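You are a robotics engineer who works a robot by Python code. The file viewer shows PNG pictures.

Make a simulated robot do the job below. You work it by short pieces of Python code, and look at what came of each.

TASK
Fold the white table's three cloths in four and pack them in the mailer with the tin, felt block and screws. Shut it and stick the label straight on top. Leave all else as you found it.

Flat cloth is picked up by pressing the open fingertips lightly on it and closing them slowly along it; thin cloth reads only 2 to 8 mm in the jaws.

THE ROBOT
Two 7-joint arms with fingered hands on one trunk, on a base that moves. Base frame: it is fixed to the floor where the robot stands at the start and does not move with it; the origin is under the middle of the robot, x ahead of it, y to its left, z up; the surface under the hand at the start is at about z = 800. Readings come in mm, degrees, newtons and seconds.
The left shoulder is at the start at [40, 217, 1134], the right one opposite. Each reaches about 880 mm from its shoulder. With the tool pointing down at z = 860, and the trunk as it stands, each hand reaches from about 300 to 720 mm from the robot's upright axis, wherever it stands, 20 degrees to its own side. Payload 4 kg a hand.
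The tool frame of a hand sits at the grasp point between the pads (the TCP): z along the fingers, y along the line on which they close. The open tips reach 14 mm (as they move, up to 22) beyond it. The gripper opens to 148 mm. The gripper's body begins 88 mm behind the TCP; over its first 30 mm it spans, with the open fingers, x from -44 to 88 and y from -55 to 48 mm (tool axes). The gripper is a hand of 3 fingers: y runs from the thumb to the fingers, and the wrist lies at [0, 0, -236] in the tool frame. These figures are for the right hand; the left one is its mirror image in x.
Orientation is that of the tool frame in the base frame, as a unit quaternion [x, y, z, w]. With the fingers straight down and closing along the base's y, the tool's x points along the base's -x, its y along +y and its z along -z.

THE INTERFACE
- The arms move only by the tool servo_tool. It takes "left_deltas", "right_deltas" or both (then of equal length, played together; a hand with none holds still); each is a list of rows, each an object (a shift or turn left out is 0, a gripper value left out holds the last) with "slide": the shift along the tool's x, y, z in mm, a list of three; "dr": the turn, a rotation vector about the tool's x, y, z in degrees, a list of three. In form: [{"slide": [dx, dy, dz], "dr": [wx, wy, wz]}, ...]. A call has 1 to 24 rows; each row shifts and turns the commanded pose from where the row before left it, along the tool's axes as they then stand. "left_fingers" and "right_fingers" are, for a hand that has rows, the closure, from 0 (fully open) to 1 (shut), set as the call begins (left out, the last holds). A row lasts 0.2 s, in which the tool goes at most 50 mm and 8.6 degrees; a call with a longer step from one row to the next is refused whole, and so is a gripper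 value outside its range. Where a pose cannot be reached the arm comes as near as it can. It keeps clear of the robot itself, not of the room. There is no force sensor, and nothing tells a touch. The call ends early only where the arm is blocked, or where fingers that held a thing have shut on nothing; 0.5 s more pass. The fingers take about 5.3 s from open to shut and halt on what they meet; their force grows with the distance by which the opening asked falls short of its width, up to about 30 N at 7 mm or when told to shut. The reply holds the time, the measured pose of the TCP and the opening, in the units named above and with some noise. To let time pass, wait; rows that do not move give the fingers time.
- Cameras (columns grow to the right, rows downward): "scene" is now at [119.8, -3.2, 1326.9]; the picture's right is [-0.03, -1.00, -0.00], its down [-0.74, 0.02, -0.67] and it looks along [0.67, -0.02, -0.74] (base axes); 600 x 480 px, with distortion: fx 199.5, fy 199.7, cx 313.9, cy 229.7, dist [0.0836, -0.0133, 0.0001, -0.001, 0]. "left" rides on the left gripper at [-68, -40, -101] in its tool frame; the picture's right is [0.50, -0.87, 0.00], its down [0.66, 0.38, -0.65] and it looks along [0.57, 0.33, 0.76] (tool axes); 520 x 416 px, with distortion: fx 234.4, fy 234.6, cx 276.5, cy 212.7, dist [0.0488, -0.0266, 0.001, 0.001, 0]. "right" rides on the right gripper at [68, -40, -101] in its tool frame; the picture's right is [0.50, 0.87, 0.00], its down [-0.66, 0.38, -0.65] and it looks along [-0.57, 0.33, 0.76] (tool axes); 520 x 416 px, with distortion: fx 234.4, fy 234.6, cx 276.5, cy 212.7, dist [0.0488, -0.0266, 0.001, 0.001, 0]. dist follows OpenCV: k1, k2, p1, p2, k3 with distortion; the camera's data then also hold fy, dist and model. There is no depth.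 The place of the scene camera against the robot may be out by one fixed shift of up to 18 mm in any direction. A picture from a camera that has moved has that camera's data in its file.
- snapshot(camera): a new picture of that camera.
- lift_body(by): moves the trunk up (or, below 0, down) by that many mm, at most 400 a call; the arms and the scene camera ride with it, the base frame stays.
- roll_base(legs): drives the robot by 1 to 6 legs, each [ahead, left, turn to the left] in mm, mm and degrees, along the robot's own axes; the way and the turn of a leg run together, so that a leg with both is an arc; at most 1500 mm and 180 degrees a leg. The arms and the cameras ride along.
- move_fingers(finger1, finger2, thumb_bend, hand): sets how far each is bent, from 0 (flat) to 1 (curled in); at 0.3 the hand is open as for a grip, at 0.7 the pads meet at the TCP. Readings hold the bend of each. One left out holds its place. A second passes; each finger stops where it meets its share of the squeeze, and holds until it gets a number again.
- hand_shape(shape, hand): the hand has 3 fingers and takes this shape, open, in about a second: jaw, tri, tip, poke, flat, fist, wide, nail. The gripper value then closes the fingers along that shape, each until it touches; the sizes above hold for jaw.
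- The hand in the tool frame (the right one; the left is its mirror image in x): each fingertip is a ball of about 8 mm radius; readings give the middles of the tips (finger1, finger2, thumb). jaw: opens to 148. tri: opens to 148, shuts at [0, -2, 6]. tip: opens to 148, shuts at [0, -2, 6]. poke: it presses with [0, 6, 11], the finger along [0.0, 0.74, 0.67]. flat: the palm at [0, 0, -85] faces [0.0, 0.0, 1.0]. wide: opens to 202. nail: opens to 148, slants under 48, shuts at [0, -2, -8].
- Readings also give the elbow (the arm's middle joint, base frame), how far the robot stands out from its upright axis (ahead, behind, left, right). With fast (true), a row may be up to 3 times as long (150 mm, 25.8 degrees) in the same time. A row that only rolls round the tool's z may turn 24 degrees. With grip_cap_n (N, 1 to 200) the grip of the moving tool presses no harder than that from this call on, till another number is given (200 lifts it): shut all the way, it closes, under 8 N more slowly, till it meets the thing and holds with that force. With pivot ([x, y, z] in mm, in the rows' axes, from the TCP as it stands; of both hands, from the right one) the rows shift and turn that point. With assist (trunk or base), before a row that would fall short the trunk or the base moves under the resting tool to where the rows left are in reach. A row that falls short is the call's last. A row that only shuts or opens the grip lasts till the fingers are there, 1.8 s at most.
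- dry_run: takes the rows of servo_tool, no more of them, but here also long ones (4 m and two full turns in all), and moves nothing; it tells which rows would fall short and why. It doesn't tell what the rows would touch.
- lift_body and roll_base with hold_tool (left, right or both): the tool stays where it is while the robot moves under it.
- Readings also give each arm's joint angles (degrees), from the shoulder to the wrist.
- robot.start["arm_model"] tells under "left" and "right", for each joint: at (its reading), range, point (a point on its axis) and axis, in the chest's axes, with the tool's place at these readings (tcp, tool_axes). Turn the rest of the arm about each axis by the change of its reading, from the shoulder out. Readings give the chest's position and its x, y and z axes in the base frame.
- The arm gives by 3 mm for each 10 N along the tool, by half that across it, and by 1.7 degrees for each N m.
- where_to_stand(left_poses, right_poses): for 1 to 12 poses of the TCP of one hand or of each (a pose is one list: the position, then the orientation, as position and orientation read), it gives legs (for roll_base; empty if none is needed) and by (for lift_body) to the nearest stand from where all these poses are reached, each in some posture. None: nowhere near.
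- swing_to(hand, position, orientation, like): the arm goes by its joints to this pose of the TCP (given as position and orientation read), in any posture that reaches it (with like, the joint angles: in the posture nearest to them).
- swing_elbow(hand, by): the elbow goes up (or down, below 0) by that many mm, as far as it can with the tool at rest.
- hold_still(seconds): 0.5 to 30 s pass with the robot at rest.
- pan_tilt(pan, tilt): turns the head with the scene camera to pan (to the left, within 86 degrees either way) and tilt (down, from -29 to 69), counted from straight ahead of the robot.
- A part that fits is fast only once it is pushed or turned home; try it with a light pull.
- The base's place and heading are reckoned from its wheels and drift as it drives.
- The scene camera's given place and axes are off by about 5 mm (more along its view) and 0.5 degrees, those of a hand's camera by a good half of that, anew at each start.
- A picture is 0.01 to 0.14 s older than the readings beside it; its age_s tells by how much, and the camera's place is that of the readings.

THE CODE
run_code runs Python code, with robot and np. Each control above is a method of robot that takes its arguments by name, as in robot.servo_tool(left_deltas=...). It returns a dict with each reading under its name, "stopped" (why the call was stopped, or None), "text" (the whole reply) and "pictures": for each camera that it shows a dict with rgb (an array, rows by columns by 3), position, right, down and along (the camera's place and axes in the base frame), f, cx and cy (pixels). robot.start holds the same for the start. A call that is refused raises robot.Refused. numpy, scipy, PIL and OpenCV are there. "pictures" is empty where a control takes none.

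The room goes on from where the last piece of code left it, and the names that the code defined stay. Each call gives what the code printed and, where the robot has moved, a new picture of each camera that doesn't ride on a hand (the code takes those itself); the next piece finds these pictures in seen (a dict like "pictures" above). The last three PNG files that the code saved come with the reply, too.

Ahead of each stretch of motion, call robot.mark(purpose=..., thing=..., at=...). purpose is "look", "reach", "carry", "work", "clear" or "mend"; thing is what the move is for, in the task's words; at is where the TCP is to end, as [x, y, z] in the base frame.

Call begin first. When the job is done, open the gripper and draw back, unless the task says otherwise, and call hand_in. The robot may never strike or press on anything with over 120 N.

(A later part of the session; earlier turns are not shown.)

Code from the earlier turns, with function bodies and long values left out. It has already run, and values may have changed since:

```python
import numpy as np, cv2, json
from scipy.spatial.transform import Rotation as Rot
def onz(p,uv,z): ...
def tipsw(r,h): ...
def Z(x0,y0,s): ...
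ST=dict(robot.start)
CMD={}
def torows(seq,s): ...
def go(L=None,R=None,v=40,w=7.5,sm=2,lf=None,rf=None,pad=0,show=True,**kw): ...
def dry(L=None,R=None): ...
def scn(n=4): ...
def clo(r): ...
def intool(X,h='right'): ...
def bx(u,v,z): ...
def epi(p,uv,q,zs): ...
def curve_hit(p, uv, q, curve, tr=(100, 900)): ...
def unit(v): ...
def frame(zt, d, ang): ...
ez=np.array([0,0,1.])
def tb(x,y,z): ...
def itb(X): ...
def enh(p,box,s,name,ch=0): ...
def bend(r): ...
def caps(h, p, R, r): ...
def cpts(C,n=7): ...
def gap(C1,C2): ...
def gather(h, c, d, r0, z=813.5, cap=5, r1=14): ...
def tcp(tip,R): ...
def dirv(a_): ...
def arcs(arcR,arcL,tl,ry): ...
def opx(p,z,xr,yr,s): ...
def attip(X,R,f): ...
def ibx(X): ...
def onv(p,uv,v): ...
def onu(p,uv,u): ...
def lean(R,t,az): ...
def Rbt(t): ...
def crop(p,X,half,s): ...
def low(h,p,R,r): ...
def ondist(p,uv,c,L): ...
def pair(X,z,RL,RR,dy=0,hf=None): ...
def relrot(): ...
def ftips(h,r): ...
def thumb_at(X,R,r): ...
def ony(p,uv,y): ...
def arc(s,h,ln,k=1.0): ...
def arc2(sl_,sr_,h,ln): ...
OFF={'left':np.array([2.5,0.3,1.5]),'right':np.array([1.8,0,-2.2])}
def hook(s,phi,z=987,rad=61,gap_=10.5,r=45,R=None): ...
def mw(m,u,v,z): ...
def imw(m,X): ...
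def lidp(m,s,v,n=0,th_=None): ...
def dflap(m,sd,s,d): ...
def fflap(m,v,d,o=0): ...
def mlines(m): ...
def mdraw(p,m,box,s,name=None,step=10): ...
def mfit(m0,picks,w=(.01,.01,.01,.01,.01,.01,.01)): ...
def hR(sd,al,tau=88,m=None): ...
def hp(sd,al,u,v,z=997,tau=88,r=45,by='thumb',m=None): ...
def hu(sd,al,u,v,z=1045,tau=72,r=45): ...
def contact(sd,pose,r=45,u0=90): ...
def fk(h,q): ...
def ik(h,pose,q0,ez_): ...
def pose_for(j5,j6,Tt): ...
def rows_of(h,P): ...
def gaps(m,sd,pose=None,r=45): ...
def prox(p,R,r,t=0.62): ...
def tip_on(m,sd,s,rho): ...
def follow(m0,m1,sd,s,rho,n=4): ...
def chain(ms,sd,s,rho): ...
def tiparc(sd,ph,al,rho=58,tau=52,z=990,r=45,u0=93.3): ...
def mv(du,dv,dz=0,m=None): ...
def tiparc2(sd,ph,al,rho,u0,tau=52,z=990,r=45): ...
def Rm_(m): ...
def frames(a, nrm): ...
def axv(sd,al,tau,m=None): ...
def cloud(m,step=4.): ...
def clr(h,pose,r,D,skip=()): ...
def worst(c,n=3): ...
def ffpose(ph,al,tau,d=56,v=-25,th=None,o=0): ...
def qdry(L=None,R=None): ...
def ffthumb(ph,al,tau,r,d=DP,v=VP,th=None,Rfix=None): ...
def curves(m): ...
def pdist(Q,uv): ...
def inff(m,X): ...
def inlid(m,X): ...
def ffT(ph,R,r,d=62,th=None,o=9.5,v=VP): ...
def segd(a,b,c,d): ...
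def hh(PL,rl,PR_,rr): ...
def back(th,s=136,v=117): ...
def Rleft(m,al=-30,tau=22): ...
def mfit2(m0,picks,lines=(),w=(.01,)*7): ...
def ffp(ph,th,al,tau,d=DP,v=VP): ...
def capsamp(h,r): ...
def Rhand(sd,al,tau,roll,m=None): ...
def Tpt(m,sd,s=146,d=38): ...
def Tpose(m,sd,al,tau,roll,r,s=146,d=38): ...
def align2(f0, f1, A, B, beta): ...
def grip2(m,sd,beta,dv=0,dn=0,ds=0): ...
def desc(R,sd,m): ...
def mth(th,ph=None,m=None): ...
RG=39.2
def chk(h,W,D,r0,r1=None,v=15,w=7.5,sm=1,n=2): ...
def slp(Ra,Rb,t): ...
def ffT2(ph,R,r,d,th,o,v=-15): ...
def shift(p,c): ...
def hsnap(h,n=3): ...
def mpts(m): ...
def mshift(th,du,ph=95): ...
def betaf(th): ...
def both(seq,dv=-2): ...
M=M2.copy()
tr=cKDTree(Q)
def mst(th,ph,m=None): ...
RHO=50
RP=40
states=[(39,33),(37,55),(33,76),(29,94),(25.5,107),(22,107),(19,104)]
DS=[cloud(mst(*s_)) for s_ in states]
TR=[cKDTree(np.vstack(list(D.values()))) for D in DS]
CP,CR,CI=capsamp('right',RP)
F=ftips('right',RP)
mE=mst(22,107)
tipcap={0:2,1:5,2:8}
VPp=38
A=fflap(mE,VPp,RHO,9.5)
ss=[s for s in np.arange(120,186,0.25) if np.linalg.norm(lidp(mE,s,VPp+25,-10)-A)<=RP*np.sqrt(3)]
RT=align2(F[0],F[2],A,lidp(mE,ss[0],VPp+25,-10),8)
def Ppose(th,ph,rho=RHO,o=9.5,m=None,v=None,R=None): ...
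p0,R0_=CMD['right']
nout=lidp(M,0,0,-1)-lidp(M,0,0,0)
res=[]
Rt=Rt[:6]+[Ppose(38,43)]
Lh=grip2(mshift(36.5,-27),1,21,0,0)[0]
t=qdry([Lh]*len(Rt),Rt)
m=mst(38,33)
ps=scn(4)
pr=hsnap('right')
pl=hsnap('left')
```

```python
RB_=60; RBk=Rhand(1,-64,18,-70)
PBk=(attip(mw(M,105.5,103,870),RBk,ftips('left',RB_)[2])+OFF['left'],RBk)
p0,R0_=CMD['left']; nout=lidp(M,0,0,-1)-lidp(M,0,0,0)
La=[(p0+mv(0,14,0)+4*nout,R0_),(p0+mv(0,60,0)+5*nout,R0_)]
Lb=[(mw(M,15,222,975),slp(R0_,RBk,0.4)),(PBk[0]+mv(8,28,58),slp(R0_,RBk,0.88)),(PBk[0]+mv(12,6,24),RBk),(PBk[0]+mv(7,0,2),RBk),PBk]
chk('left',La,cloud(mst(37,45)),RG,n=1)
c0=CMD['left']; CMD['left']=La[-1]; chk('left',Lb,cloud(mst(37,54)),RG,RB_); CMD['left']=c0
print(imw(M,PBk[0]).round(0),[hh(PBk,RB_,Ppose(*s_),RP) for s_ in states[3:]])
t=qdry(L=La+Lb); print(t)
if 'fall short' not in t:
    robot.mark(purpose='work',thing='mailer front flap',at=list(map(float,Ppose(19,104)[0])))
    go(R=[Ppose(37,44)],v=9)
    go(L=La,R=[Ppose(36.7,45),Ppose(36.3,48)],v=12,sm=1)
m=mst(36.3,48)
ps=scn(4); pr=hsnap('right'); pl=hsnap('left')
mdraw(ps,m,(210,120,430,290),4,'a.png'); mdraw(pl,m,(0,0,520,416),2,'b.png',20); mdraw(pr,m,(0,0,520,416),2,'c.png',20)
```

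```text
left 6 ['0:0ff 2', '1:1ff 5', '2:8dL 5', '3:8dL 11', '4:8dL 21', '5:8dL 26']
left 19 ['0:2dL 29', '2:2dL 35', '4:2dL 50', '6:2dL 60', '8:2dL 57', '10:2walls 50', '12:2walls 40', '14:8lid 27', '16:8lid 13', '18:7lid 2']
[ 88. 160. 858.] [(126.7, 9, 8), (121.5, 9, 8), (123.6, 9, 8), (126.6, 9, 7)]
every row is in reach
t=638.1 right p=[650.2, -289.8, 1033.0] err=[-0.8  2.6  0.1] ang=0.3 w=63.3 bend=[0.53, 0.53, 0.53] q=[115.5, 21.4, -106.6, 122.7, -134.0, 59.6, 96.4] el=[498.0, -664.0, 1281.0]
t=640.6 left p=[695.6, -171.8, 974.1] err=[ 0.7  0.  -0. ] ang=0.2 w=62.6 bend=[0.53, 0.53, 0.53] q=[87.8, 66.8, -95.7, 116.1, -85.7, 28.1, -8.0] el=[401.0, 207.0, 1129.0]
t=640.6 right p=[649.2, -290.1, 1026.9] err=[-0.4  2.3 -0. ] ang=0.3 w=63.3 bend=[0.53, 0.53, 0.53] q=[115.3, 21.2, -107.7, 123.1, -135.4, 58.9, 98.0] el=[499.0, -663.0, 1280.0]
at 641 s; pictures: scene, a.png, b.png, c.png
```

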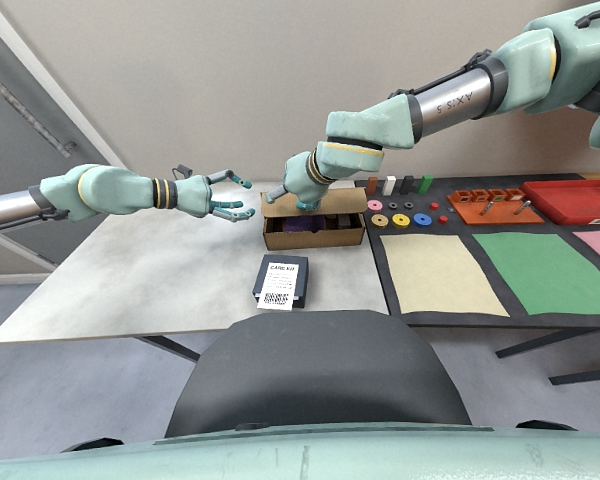

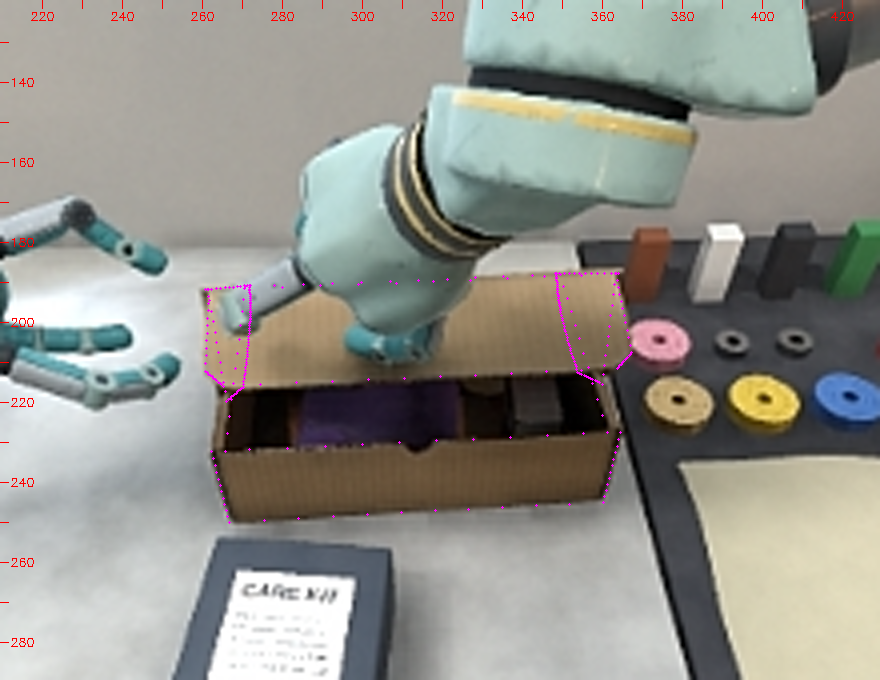

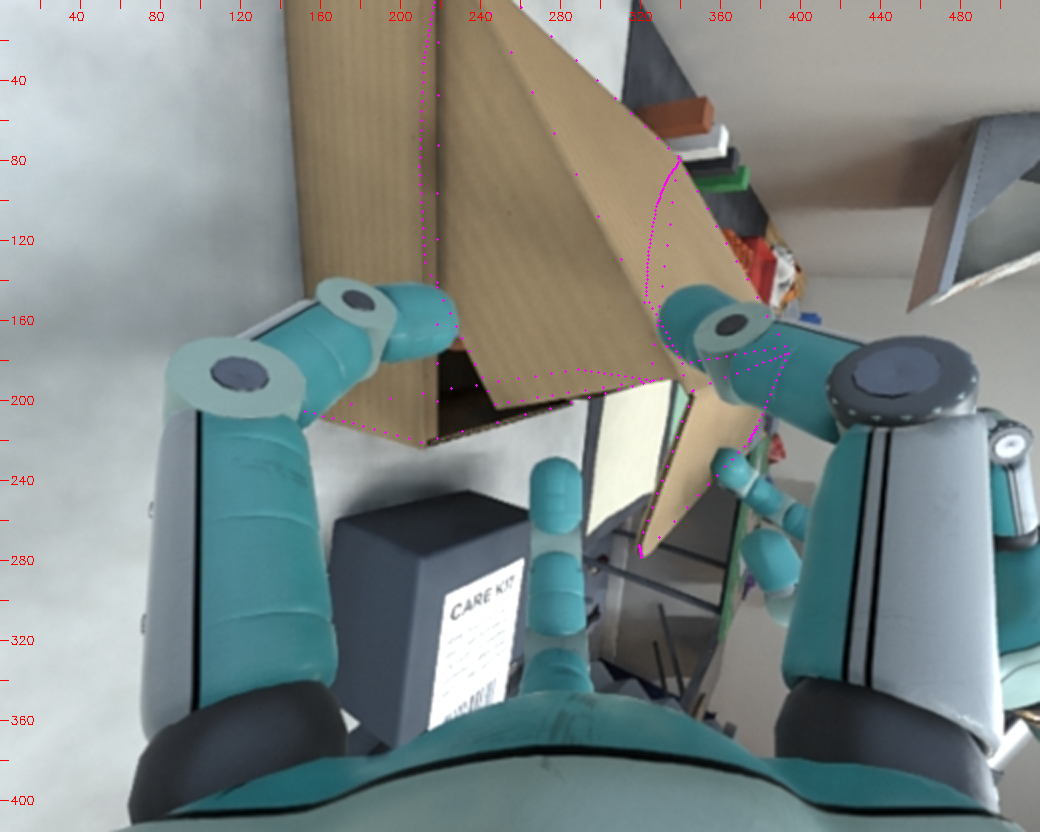

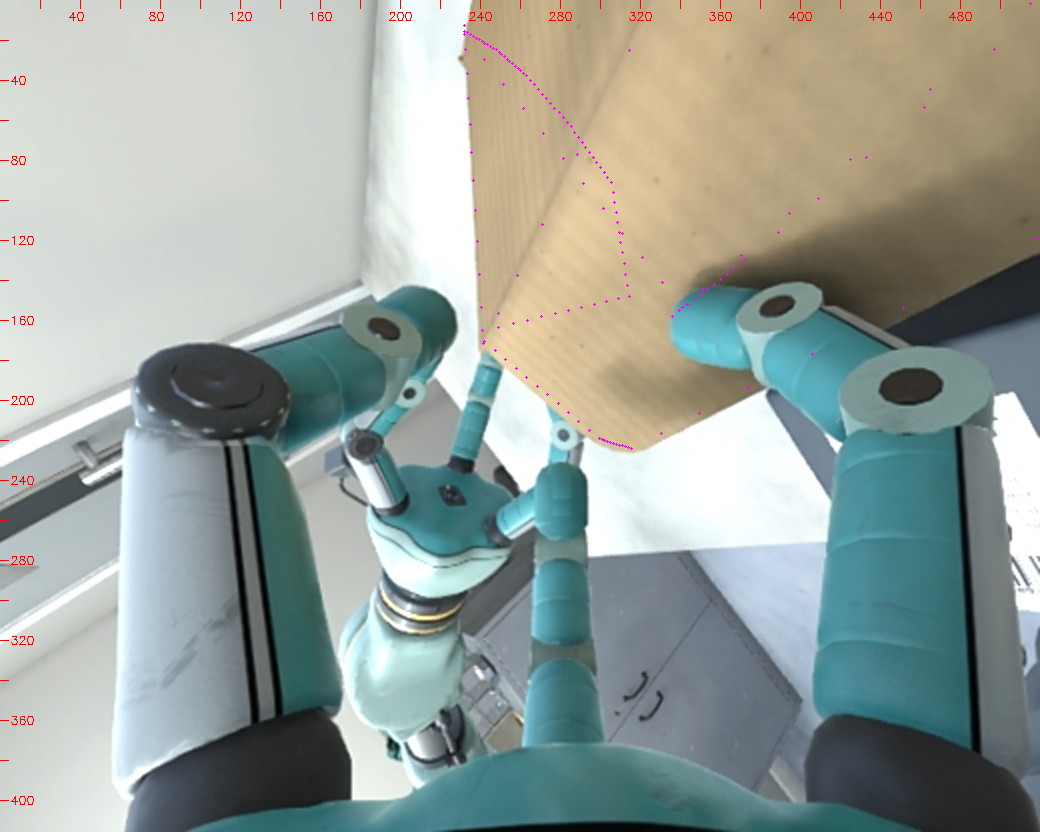

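```python
robot.mark(purpose='reach',thing='mailer back wall',at=list(map(float,PBk[0])))
go(L=Lb[:3],v=22,sm=1,lf=clo(RB_))
pl=hsnap('left'); print([imw(M,t).round(1) for t in tipsw(ST,'left')])
mdraw(pl,m,(0,0,520,416),2,'b.png',20)
```

```text
t=644.3 left p=[854.7, -194.1, 881.1] err=[ 0.2 -1.1 -0.7] ang=0.2 w=101.8 bend=[0.42, 0.42, 0.43] q=[94.1, 21.8, -108.8, 49.9, -86.0, 76.7, -71.0] el=[566.0, -18.0, 1153.0]
[array([143.8, 205.3, 868.9]), array([ 44.5, 175.4, 863.2]), array([116.2, 108.3, 893.3])]
at 644 s; pictures: scene, b.png
```

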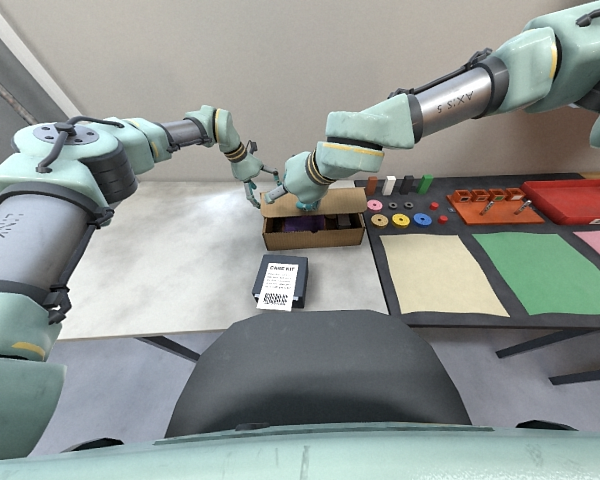

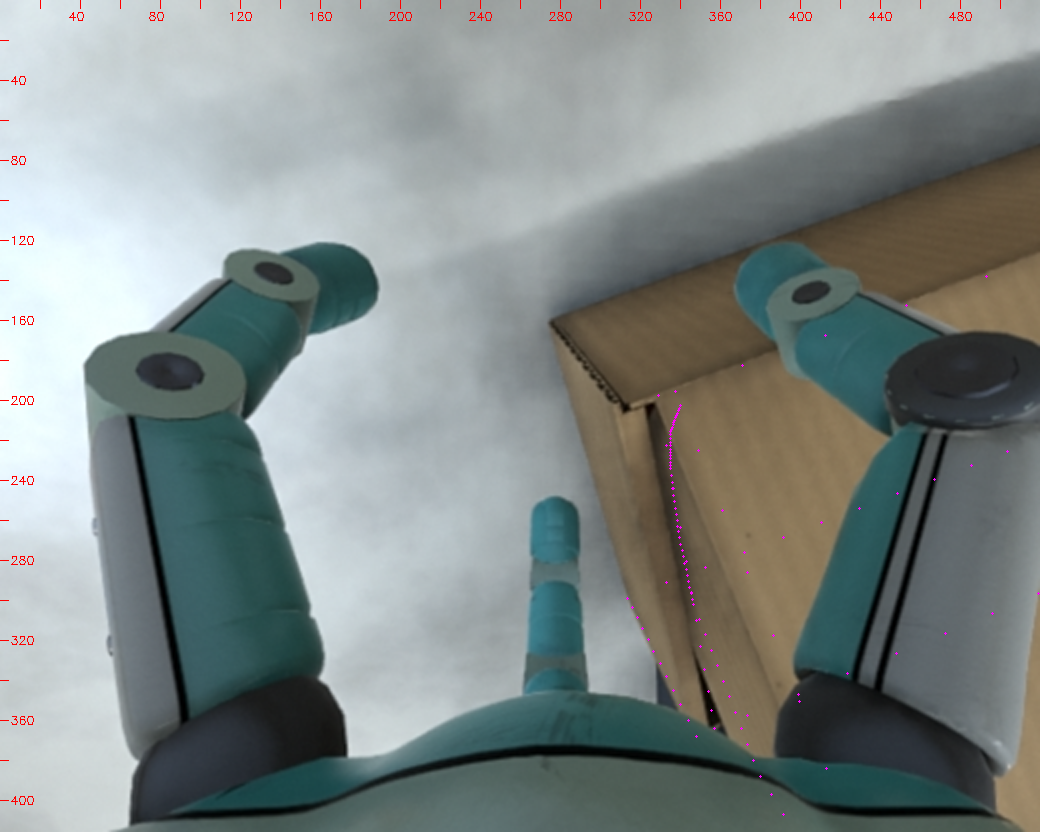

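```python
bw=[imw(M,x).round(1) for x in onz(pl,[(275.5,159),(340,136),(500,79)],800)]; print(bw)
ub=np.mean([b[0] for b in bw[:2]])
if 90<ub<99:
    dd=mv(ub+9.5-105.5,0,0); PBk=(PBk[0]+dd,RBk)
    go(L=[(PBk[0]+mv(6,0,3),RBk),PBk],v=8,sm=1)
    robot.mark(purpose='work',thing='mailer front flap',at=list(map(float,Ppose(19,104)[0])))
    go(R=[Ppose(35.5,60),Ppose(34,73),Ppose(32,86)],v=7,sm=1)
m=mst(32,86)
ps=scn(4); pr=hsnap('right'); pl=hsnap('left')
mdraw(ps,m,(210,120,430,290),4,'a.png'); mdraw(pl,m,(0,0,520,416),2,'b.png',20); mdraw(pr,m,(0,0,520,416),2,'c.png',20)
```

```text
[array([ 93.7, 148.6, 800. ]), array([ 94. ,  88.8, 800. ]), array([ 94.9, -67. , 800. ])]
t=645.6 left p=[841.5, -199.0, 857.3] err=[ 1.3 -0.3 -0.5] ang=0.2 w=101.8 bend=[0.42, 0.42, 0.43] q=[92.5, 23.6, -108.9, 55.7, -87.5, 72.4, -65.6] el=[564.0, -7.0, 1144.0]
t=647.7 right p=[652.9, -290.5, 981.6] err=[-2.5  2.1  0.4] ang=0.4 w=63.3 bend=[0.52, 0.53, 0.53] q=[109.9, 20.3, -110.2, 123.2, -143.8, 59.5, 101.4] el=[513.0, -659.0, 1248.0]
at 648 s; pictures: scene, a.png, b.png, c.png
```

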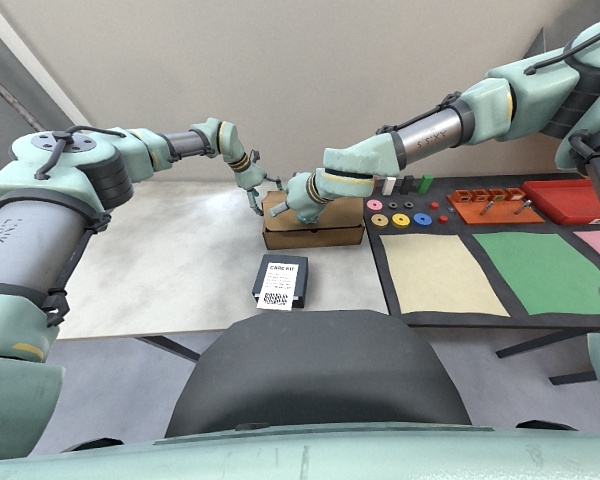

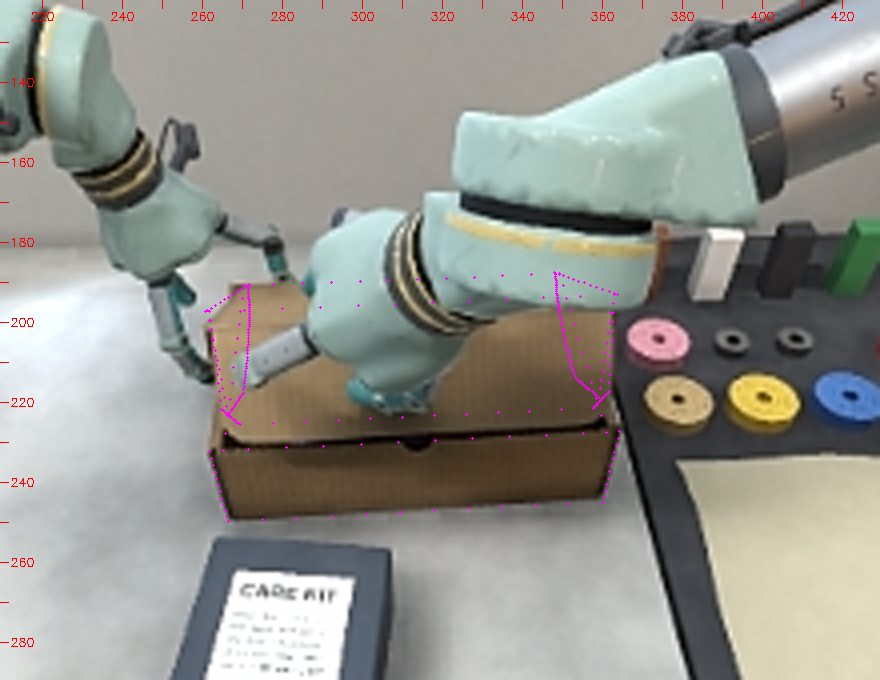

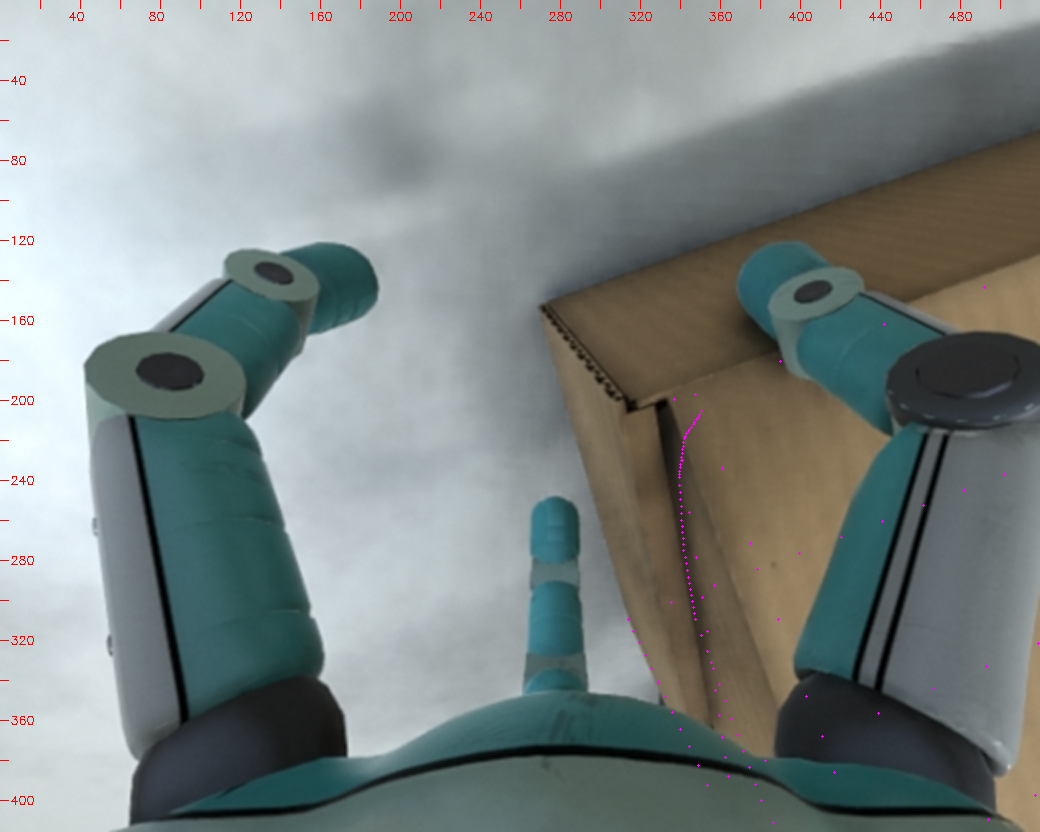

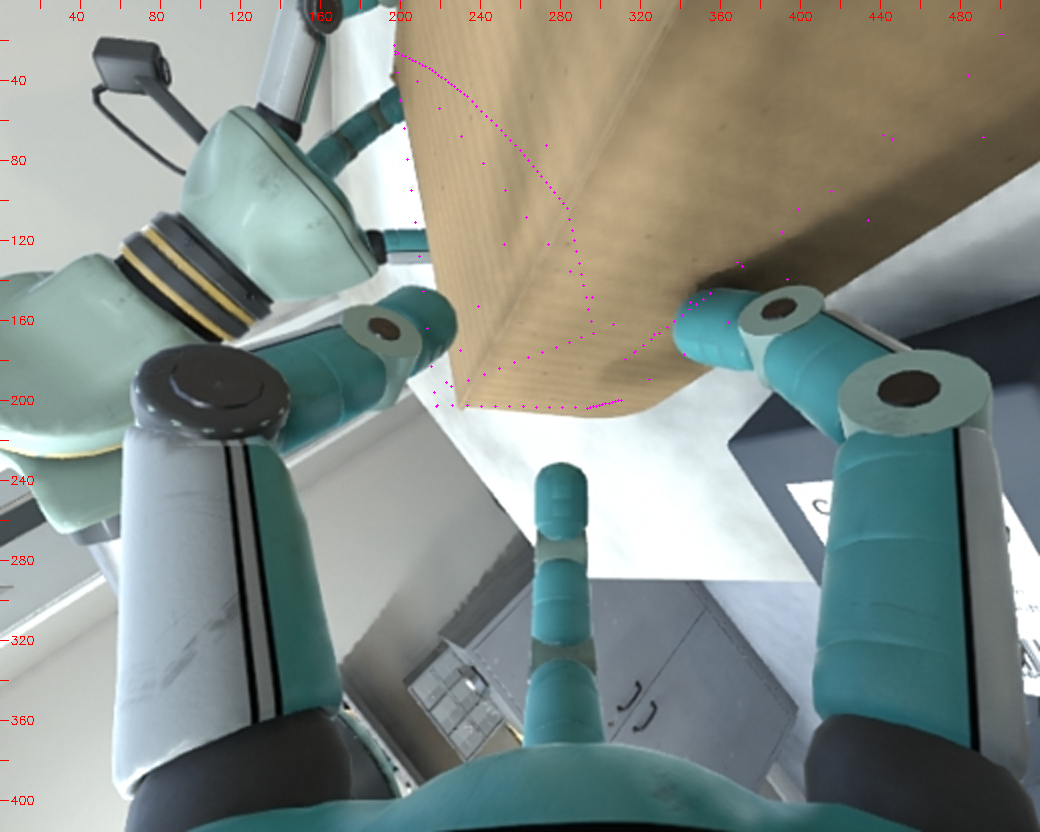

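```python
picks=[(ps,'fbL',(266.5,249.2)),(ps,'fbR',(360.3,243.8)),(ps,'creaseL',(262,201.5)),(pr,'frootL',(231,203))]
lines=[(pr,'crease',[(335,10),(300,73),(260,147)]),(pr,'fftip',[(510,86),(460,120),(420,148),(350,185)]),(pr,'ffsideL',[(250,204),(280,208)]),(ps,'fftip',[(280,229.3),(320,227.3),(350,225.5)]),(pr,'sideL',[(203,55),(211,110),(215,138)])]
M2=mfit2(mst(29,73),picks,lines,w=(.3,.3,.5,.01,1,1,.01))
print([inff(M2,t).round(1) for t in tipsw(ST,'right')],[inlid(M2,t).round(1) for t in tipsw(ST,'right')], imw(M2,fflap(M2,0,76)).round(1),[imw(M2,t).round(1) for t in tipsw(ST,'left')])
mdraw(ps,M2,(230,160,400,270),6,'a.png'); mdraw(pr,M2,(0,0,520,416),2,'c.png',20)
```

```text
fit [ 750.3 -356.1   -1.3   29.    90.    90.    78.2] rms 0.77
[array([38.7, 43.9, 10.4]), array([98.3, 27.7, 38.5]), array([ 62.3, -22.2,   7.6])] [array([207.2,  38.7,  40.8]), array([231.4,  98.3,  19.3]), array([190.9,  62.3, -23.3])] [-121.     0.   919.6] [array([131. , 199.3, 845.1]), array([ 31.8, 169.2, 839.6]), array([103.7, 102.2, 869.6])]
at 648 s; pictures: a.png, c.png
```

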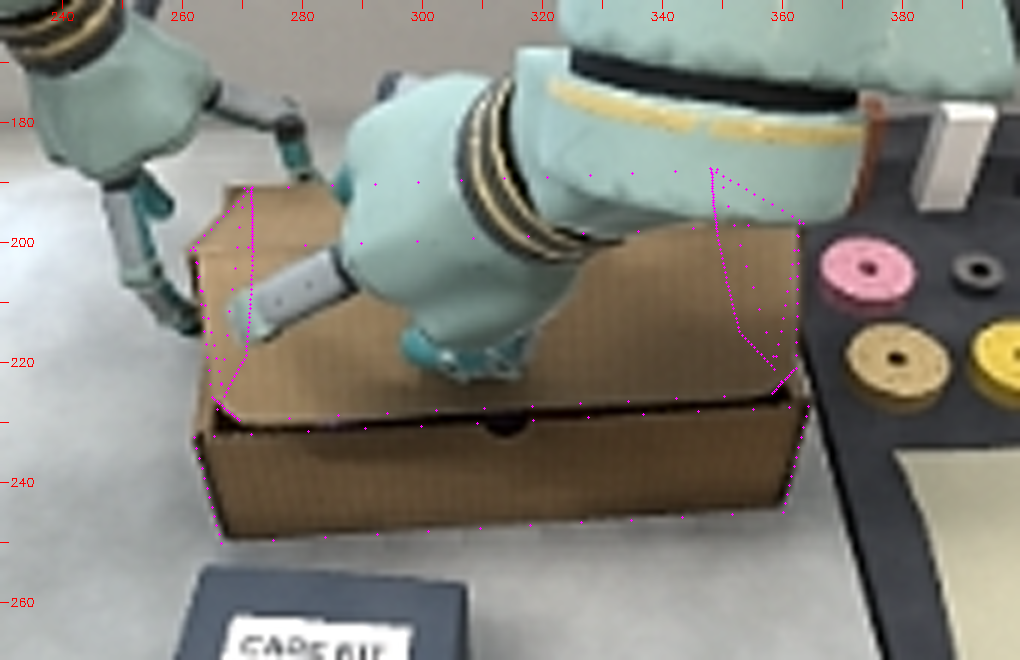

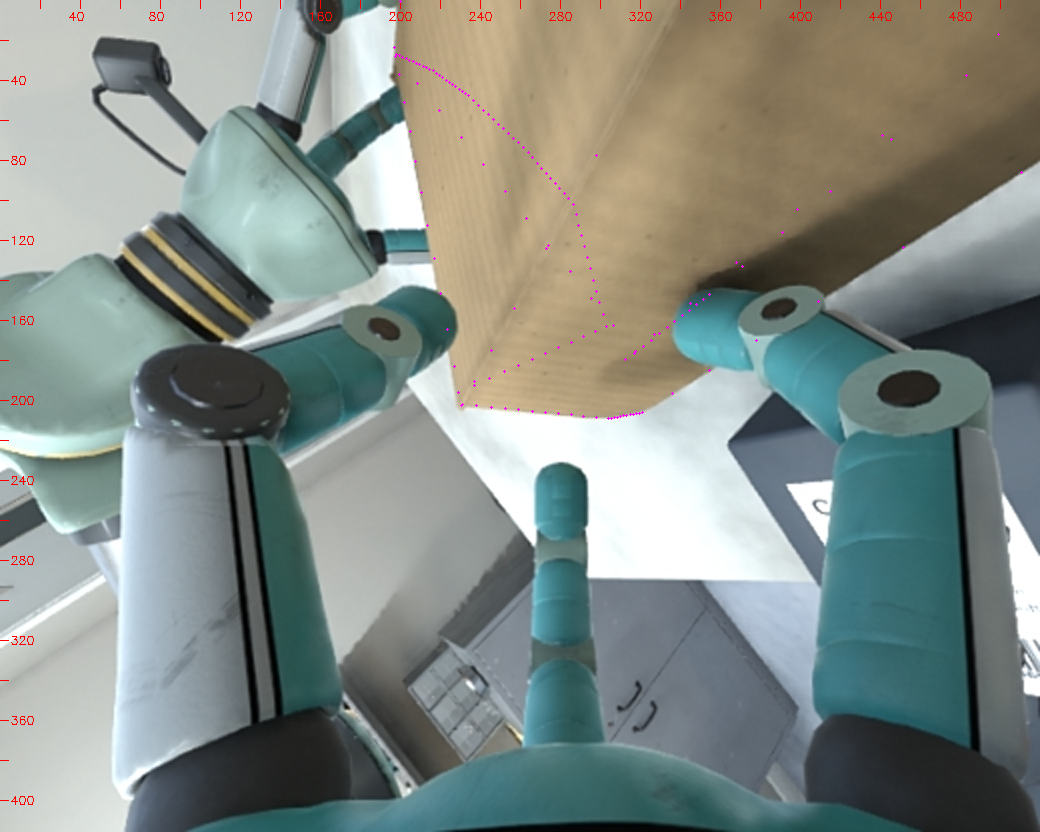

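```python
M=M2.copy()
W=[Ppose(28.8,94,42),Ppose(28,105,40),Ppose(26.8,113,38.5)]
print([(P[0]-CMD['right'][0]).round(1) for P in W])
t=qdry(R=W); print(t)
if 'fall short' not in t: go(R=W,v=5,sm=1)
m=mst(26.8,108)
ps=scn(4); pr=hsnap('right'); pl=hsnap('left')
print([imw(M,t).round(1) for t in tipsw(ST,'left')])
mdraw(ps,m,(230,160,400,270),6,'a.png'); mdraw(pl,m,(0,0,520,416),2,'b.png',20); mdraw(pr,m,(0,0,520,416),2,'c.png',20)
```

```text
[array([ 5.7,  0.1, -8.3]), array([ 12.4,  -0. , -13.3]), array([ 16.8,  -0.1, -17.8])]
every row is in reach
t=649.3 right p=[669.5, -290.8, 963.4] err=[-2.8  1.9 -0. ] ang=0.5 w=63.3 bend=[0.53, 0.53, 0.53] q=[107.0, 20.1, -110.9, 119.9, -144.7, 57.7, 99.8] el=[519.0, -658.0, 1230.0]
[array([130.6, 199.9, 845.2]), array([ 31.5, 169.5, 839.8]), array([103.6, 102.8, 869.7])]
at 649 s; pictures: scene, a.png, b.png, c.png
```

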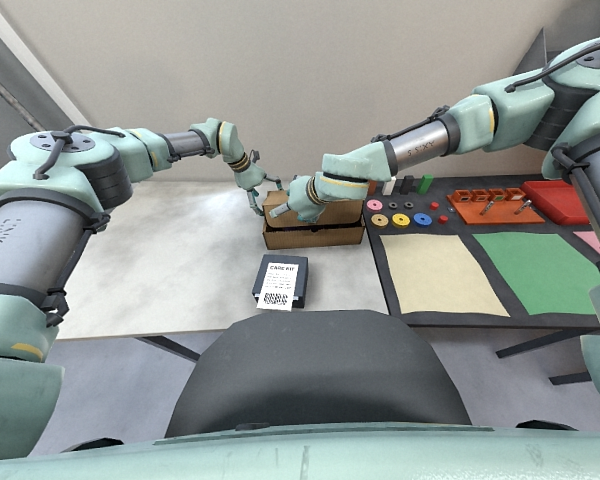

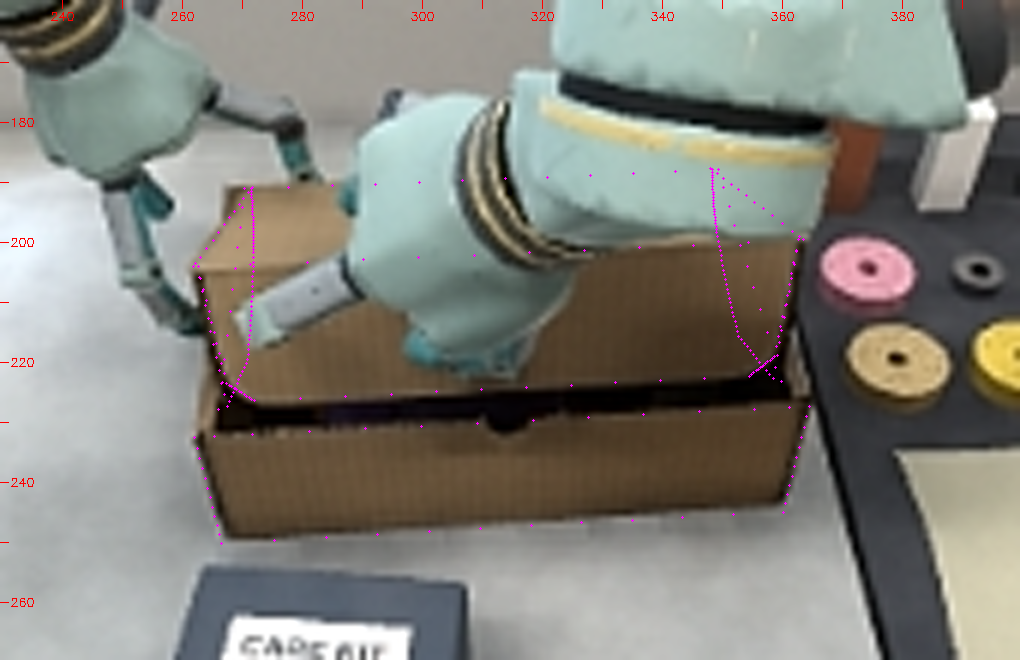

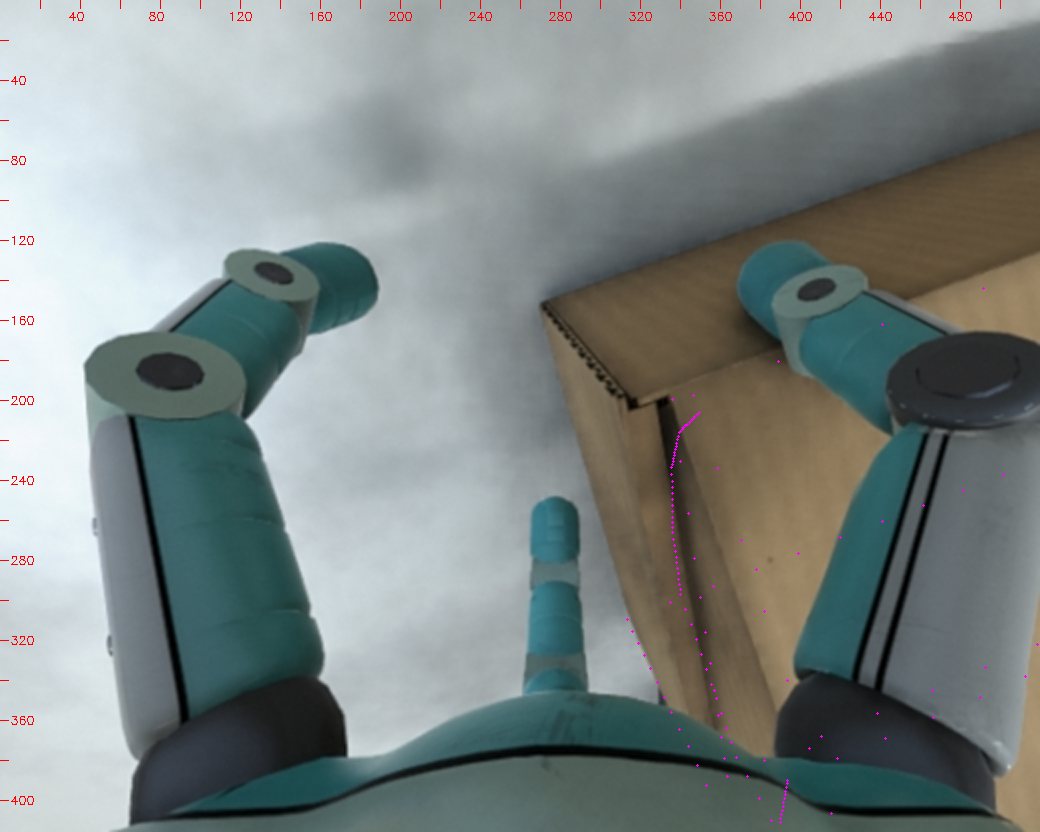

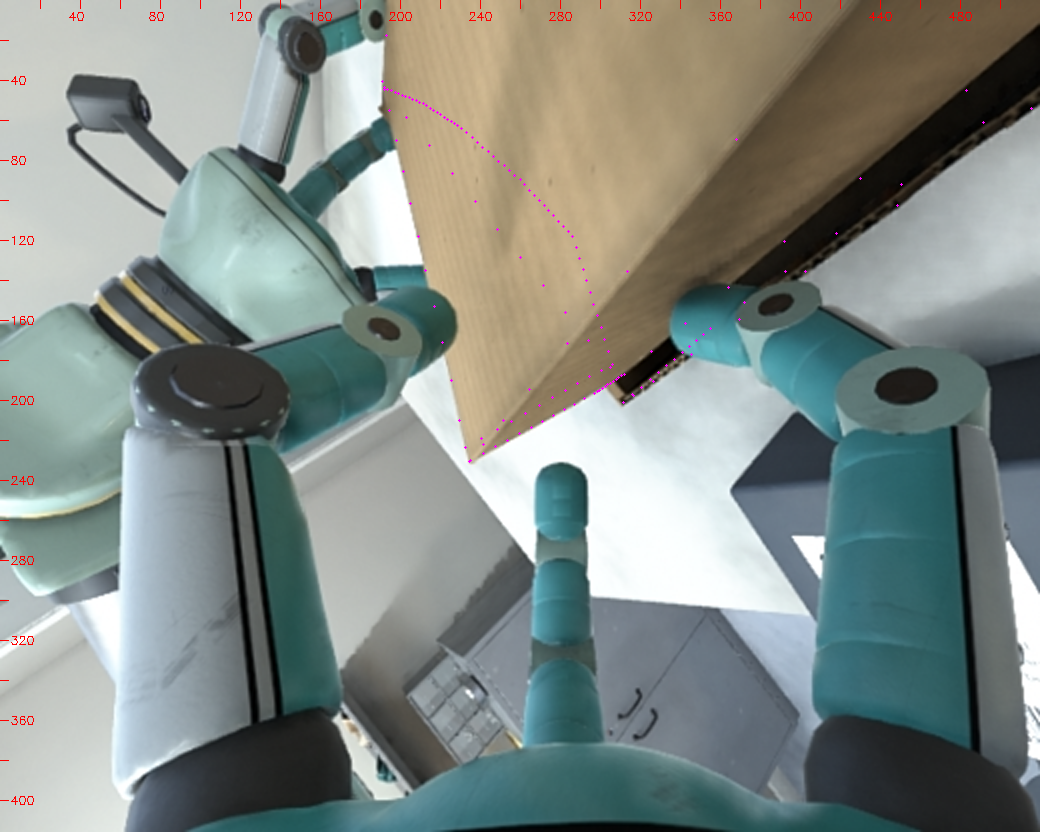

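```python
def dispcloud():
    c=np.array([(483,-194),(587,-212),(567,-325),(462,-310)],float); Q=[]
    for a in np.linspace(0,1,21):
        for b in np.linspace(0,1,21):
            xy=c[0]*(1-a)*(1-b)+c[1]*a*(1-b)+c[2]*a*b+c[3]*(1-a)*b; Q.append([*xy,881])
            if a in(0,1) or b in(0,1): Q+=[[*xy,z] for z in range(805,880,8)]
    return np.array(Q)
DISP=dispcloud()
def cl2(th,ph):
    D=cloud(mst(th,ph)); D['disp']=DISP; return D
m16=mst(16,103); A=fflap(m16,VPp,39,9.5); ss=[s for s in np.arange(120,186,0.25) if np.linalg.norm(lidp(m16,s,VPp+25,-10.5)-A)<=RP*np.sqrt(3)]
RT2=align2(F[0],F[2],A,lidp(m16,ss[0],VPp+25,-10.5),8); print(ss[0],desc(RT2,-1,M),np.degrees((RT2*RT.inv()).magnitude()))
W=[Ppose(23,110.5,39,R=slp(RT,RT2,0.3)),Ppose(19.5,107,39,R=slp(RT,RT2,0.7)),Ppose(16,103,39,R=RT2)]
for P,s_ in zip(W,((23,108),(19.5,104),(16,100))): print(s_,worst(clr('right',P,RP,cl2(*s_),skip=[(2,'ff')]),3))
t=qdry(R=W); print(t)
if 'fall short' not in t: go(R=W,v=5,w=2.5,sm=1)
m=mst(16,100)
ps=scn(4); pr=hsnap('right'); pl=hsnap('left')
mdraw(ps,m,(230,160,400,270),6,'a.png'); mdraw(pr,m,(0,0,520,416),2,'c.png',20)
```

```text
148.5 (-40, 34) 11.607495139951414
(23, 108) [((1, 'ff'), 8.5), ((8, 'lid'), 9.8), ((5, 'ff'), 10.3)]
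(19.5, 104) [((8, 'lid'), 5.2), ((5, 'ff'), 6.3), ((1, 'ff'), 8.6)]
(16, 100) [((8, 'lid'), 0.6), ((5, 'ff'), 3.8), ((2, 'walls'), 6.5)]
every row is in reach
t=651.7 right p=[665.3, -289.2, 926.3] err=[-1.3  1.7  0.6] ang=0.4 w=64.4 bend=[0.52, 0.53, 0.52] q=[106.7, 15.4, -112.9, 114.0, -132.8, 58.4, 96.7] el=[528.0, -630.0, 1229.0]
at 652 s; pictures: scene, a.png, c.png
```

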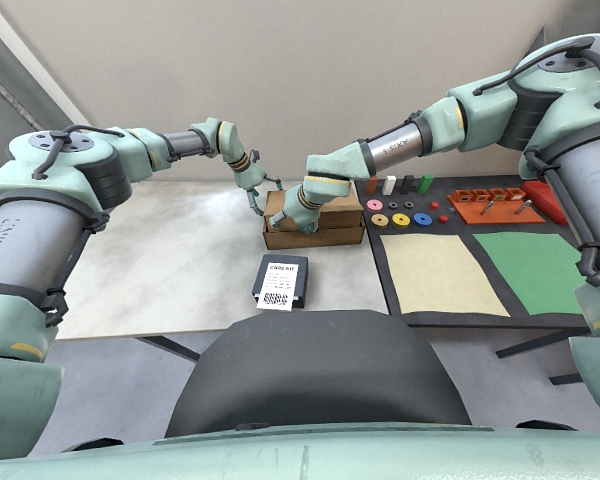

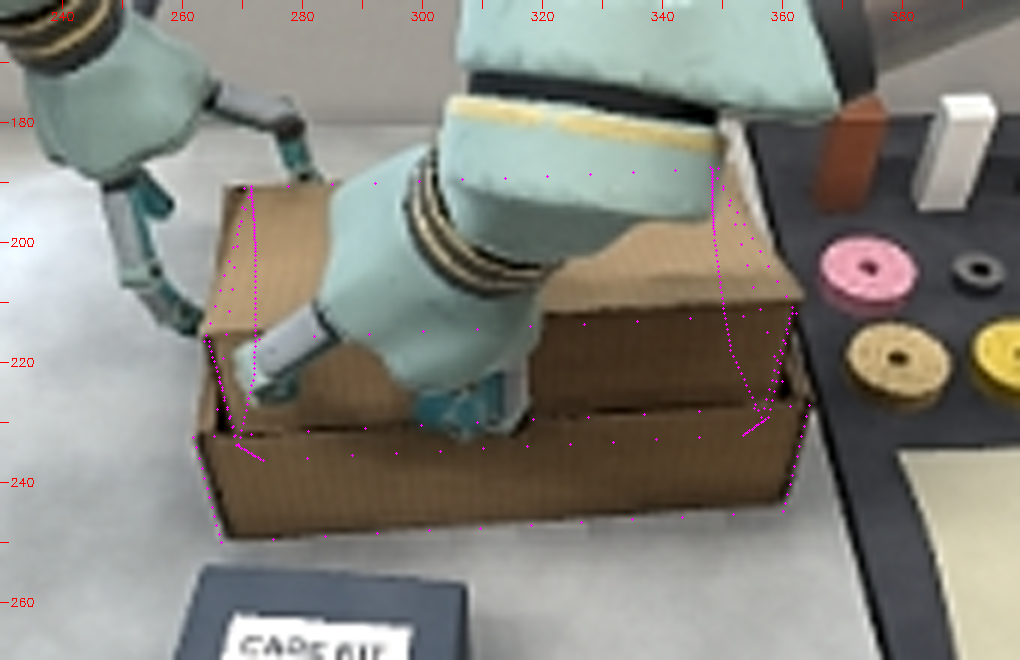

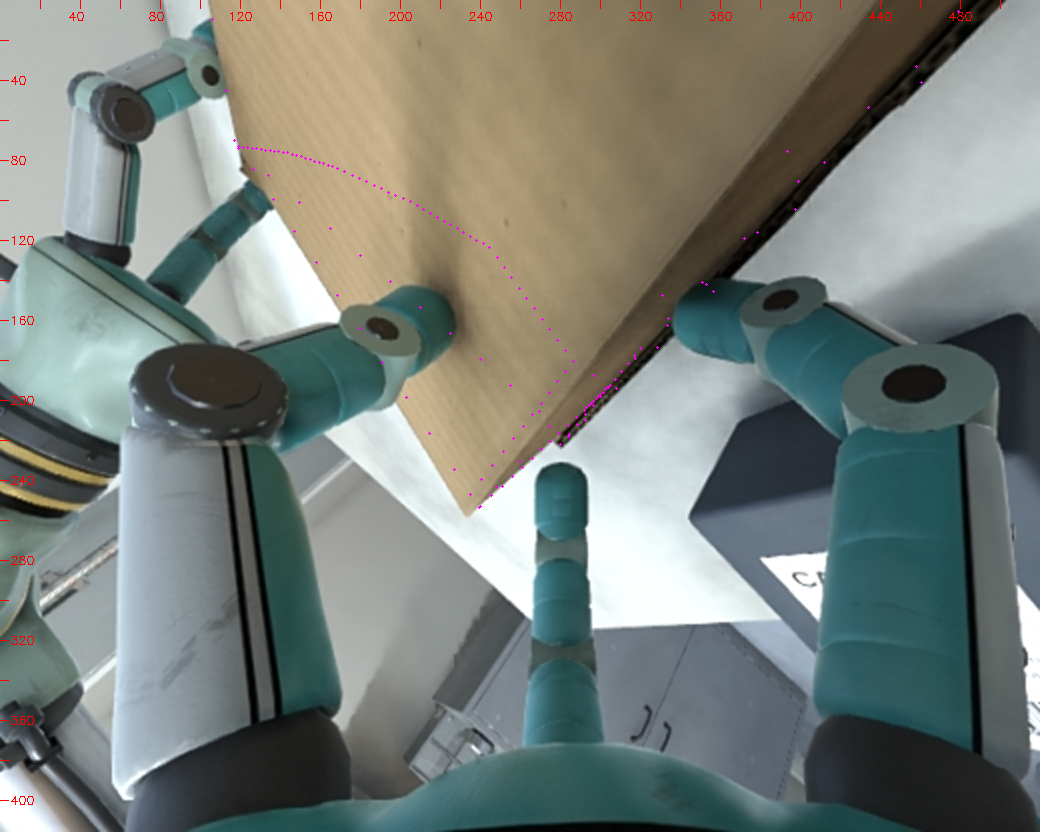

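```python
def steeper(R,deg):
    a=R.apply([0,0,1]); ax=np.cross(a,-ez); ax/=np.linalg.norm(ax); return Rot.from_rotvec(ax*np.radians(deg))*R
Xs=inlid(mst(16.5,100),tipsw(ST,'right')[2]); print(Xs)
def Xpose(th,dg,s,n=-9.5):
    R=steeper(RT2,dg); return (attip(lidp(mst(th,90),s,Xs[1],n),R,F[2])+OFF['right'],R)
seq=[(15,8,152,99),(11.5,16,155,98),(7,23,157,95),(3,27,158,92),(0,29,158,90)]
W=[Xpose(*s_[:3]) for s_ in seq]
for P,s_ in zip(W,seq): print(s_,worst(clr('right',P,RP,cl2(s_[0],s_[3]),skip=[(8,'lid')]),3),hh(CMD['left'],RB_,P,RP))
t=qdry(R=W); print(t)
if 'fall short' not in t:
    robot.mark(purpose='work',thing='mailer lid',at=list(map(float,W[-1][0])))
    go(R=W[:4],v=6,w=3,sm=1)
m=mst(3.5,92)
ps=scn(4); pr=hsnap('right'); pl=hsnap('left')
mdraw(ps,m,(230,160,400,270),6,'a.png'); mdraw(pl,m,(0,0,520,416),2,'b.png',20); mdraw(pr,m,(0,0,520,416),2,'c.png',20)
```

```text
[150.1  62.4  -9.8]
(15, 8, 152, 99) [((2, 'ff'), 5.7), ((5, 'ff'), 8.7), ((5, 'lid'), 11.9)] (118.8, 9, 7)
(11.5, 16, 155, 98) [((2, 'ff'), 13.4), ((5, 'ff'), 13.4), ((5, 'lid'), 14.0)] (121.1, 9, 7)
(7, 23, 157, 95) [((7, 'lid'), 16.3), ((5, 'lid'), 16.5), ((5, 'ff'), 16.5)] (119.1, 9, 6)
(3, 27, 158, 92) [((7, 'lid'), 14.9), ((5, 'lid'), 18.6), ((5, 'ff'), 18.6)] (118.8, 9, 6)
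(0, 29, 158, 90) [((7, 'lid'), 13.9), ((5, 'walls'), 18.7), ((5, 'lid'), 19.6)] (119.1, 9, 6)
every row is in reach
t=654.3 right p=[647.2, -290.3, 906.6] err=[-0.2  2.2  0.2] ang=0.2 w=63.3 bend=[0.53, 0.53, 0.53] q=[108.5, 3.7, -114.1, 92.6, -96.7, 73.5, 62.8] el=[536.0, -556.0, 1241.0]
at 654 s; pictures: scene, a.png, b.png, c.png
```

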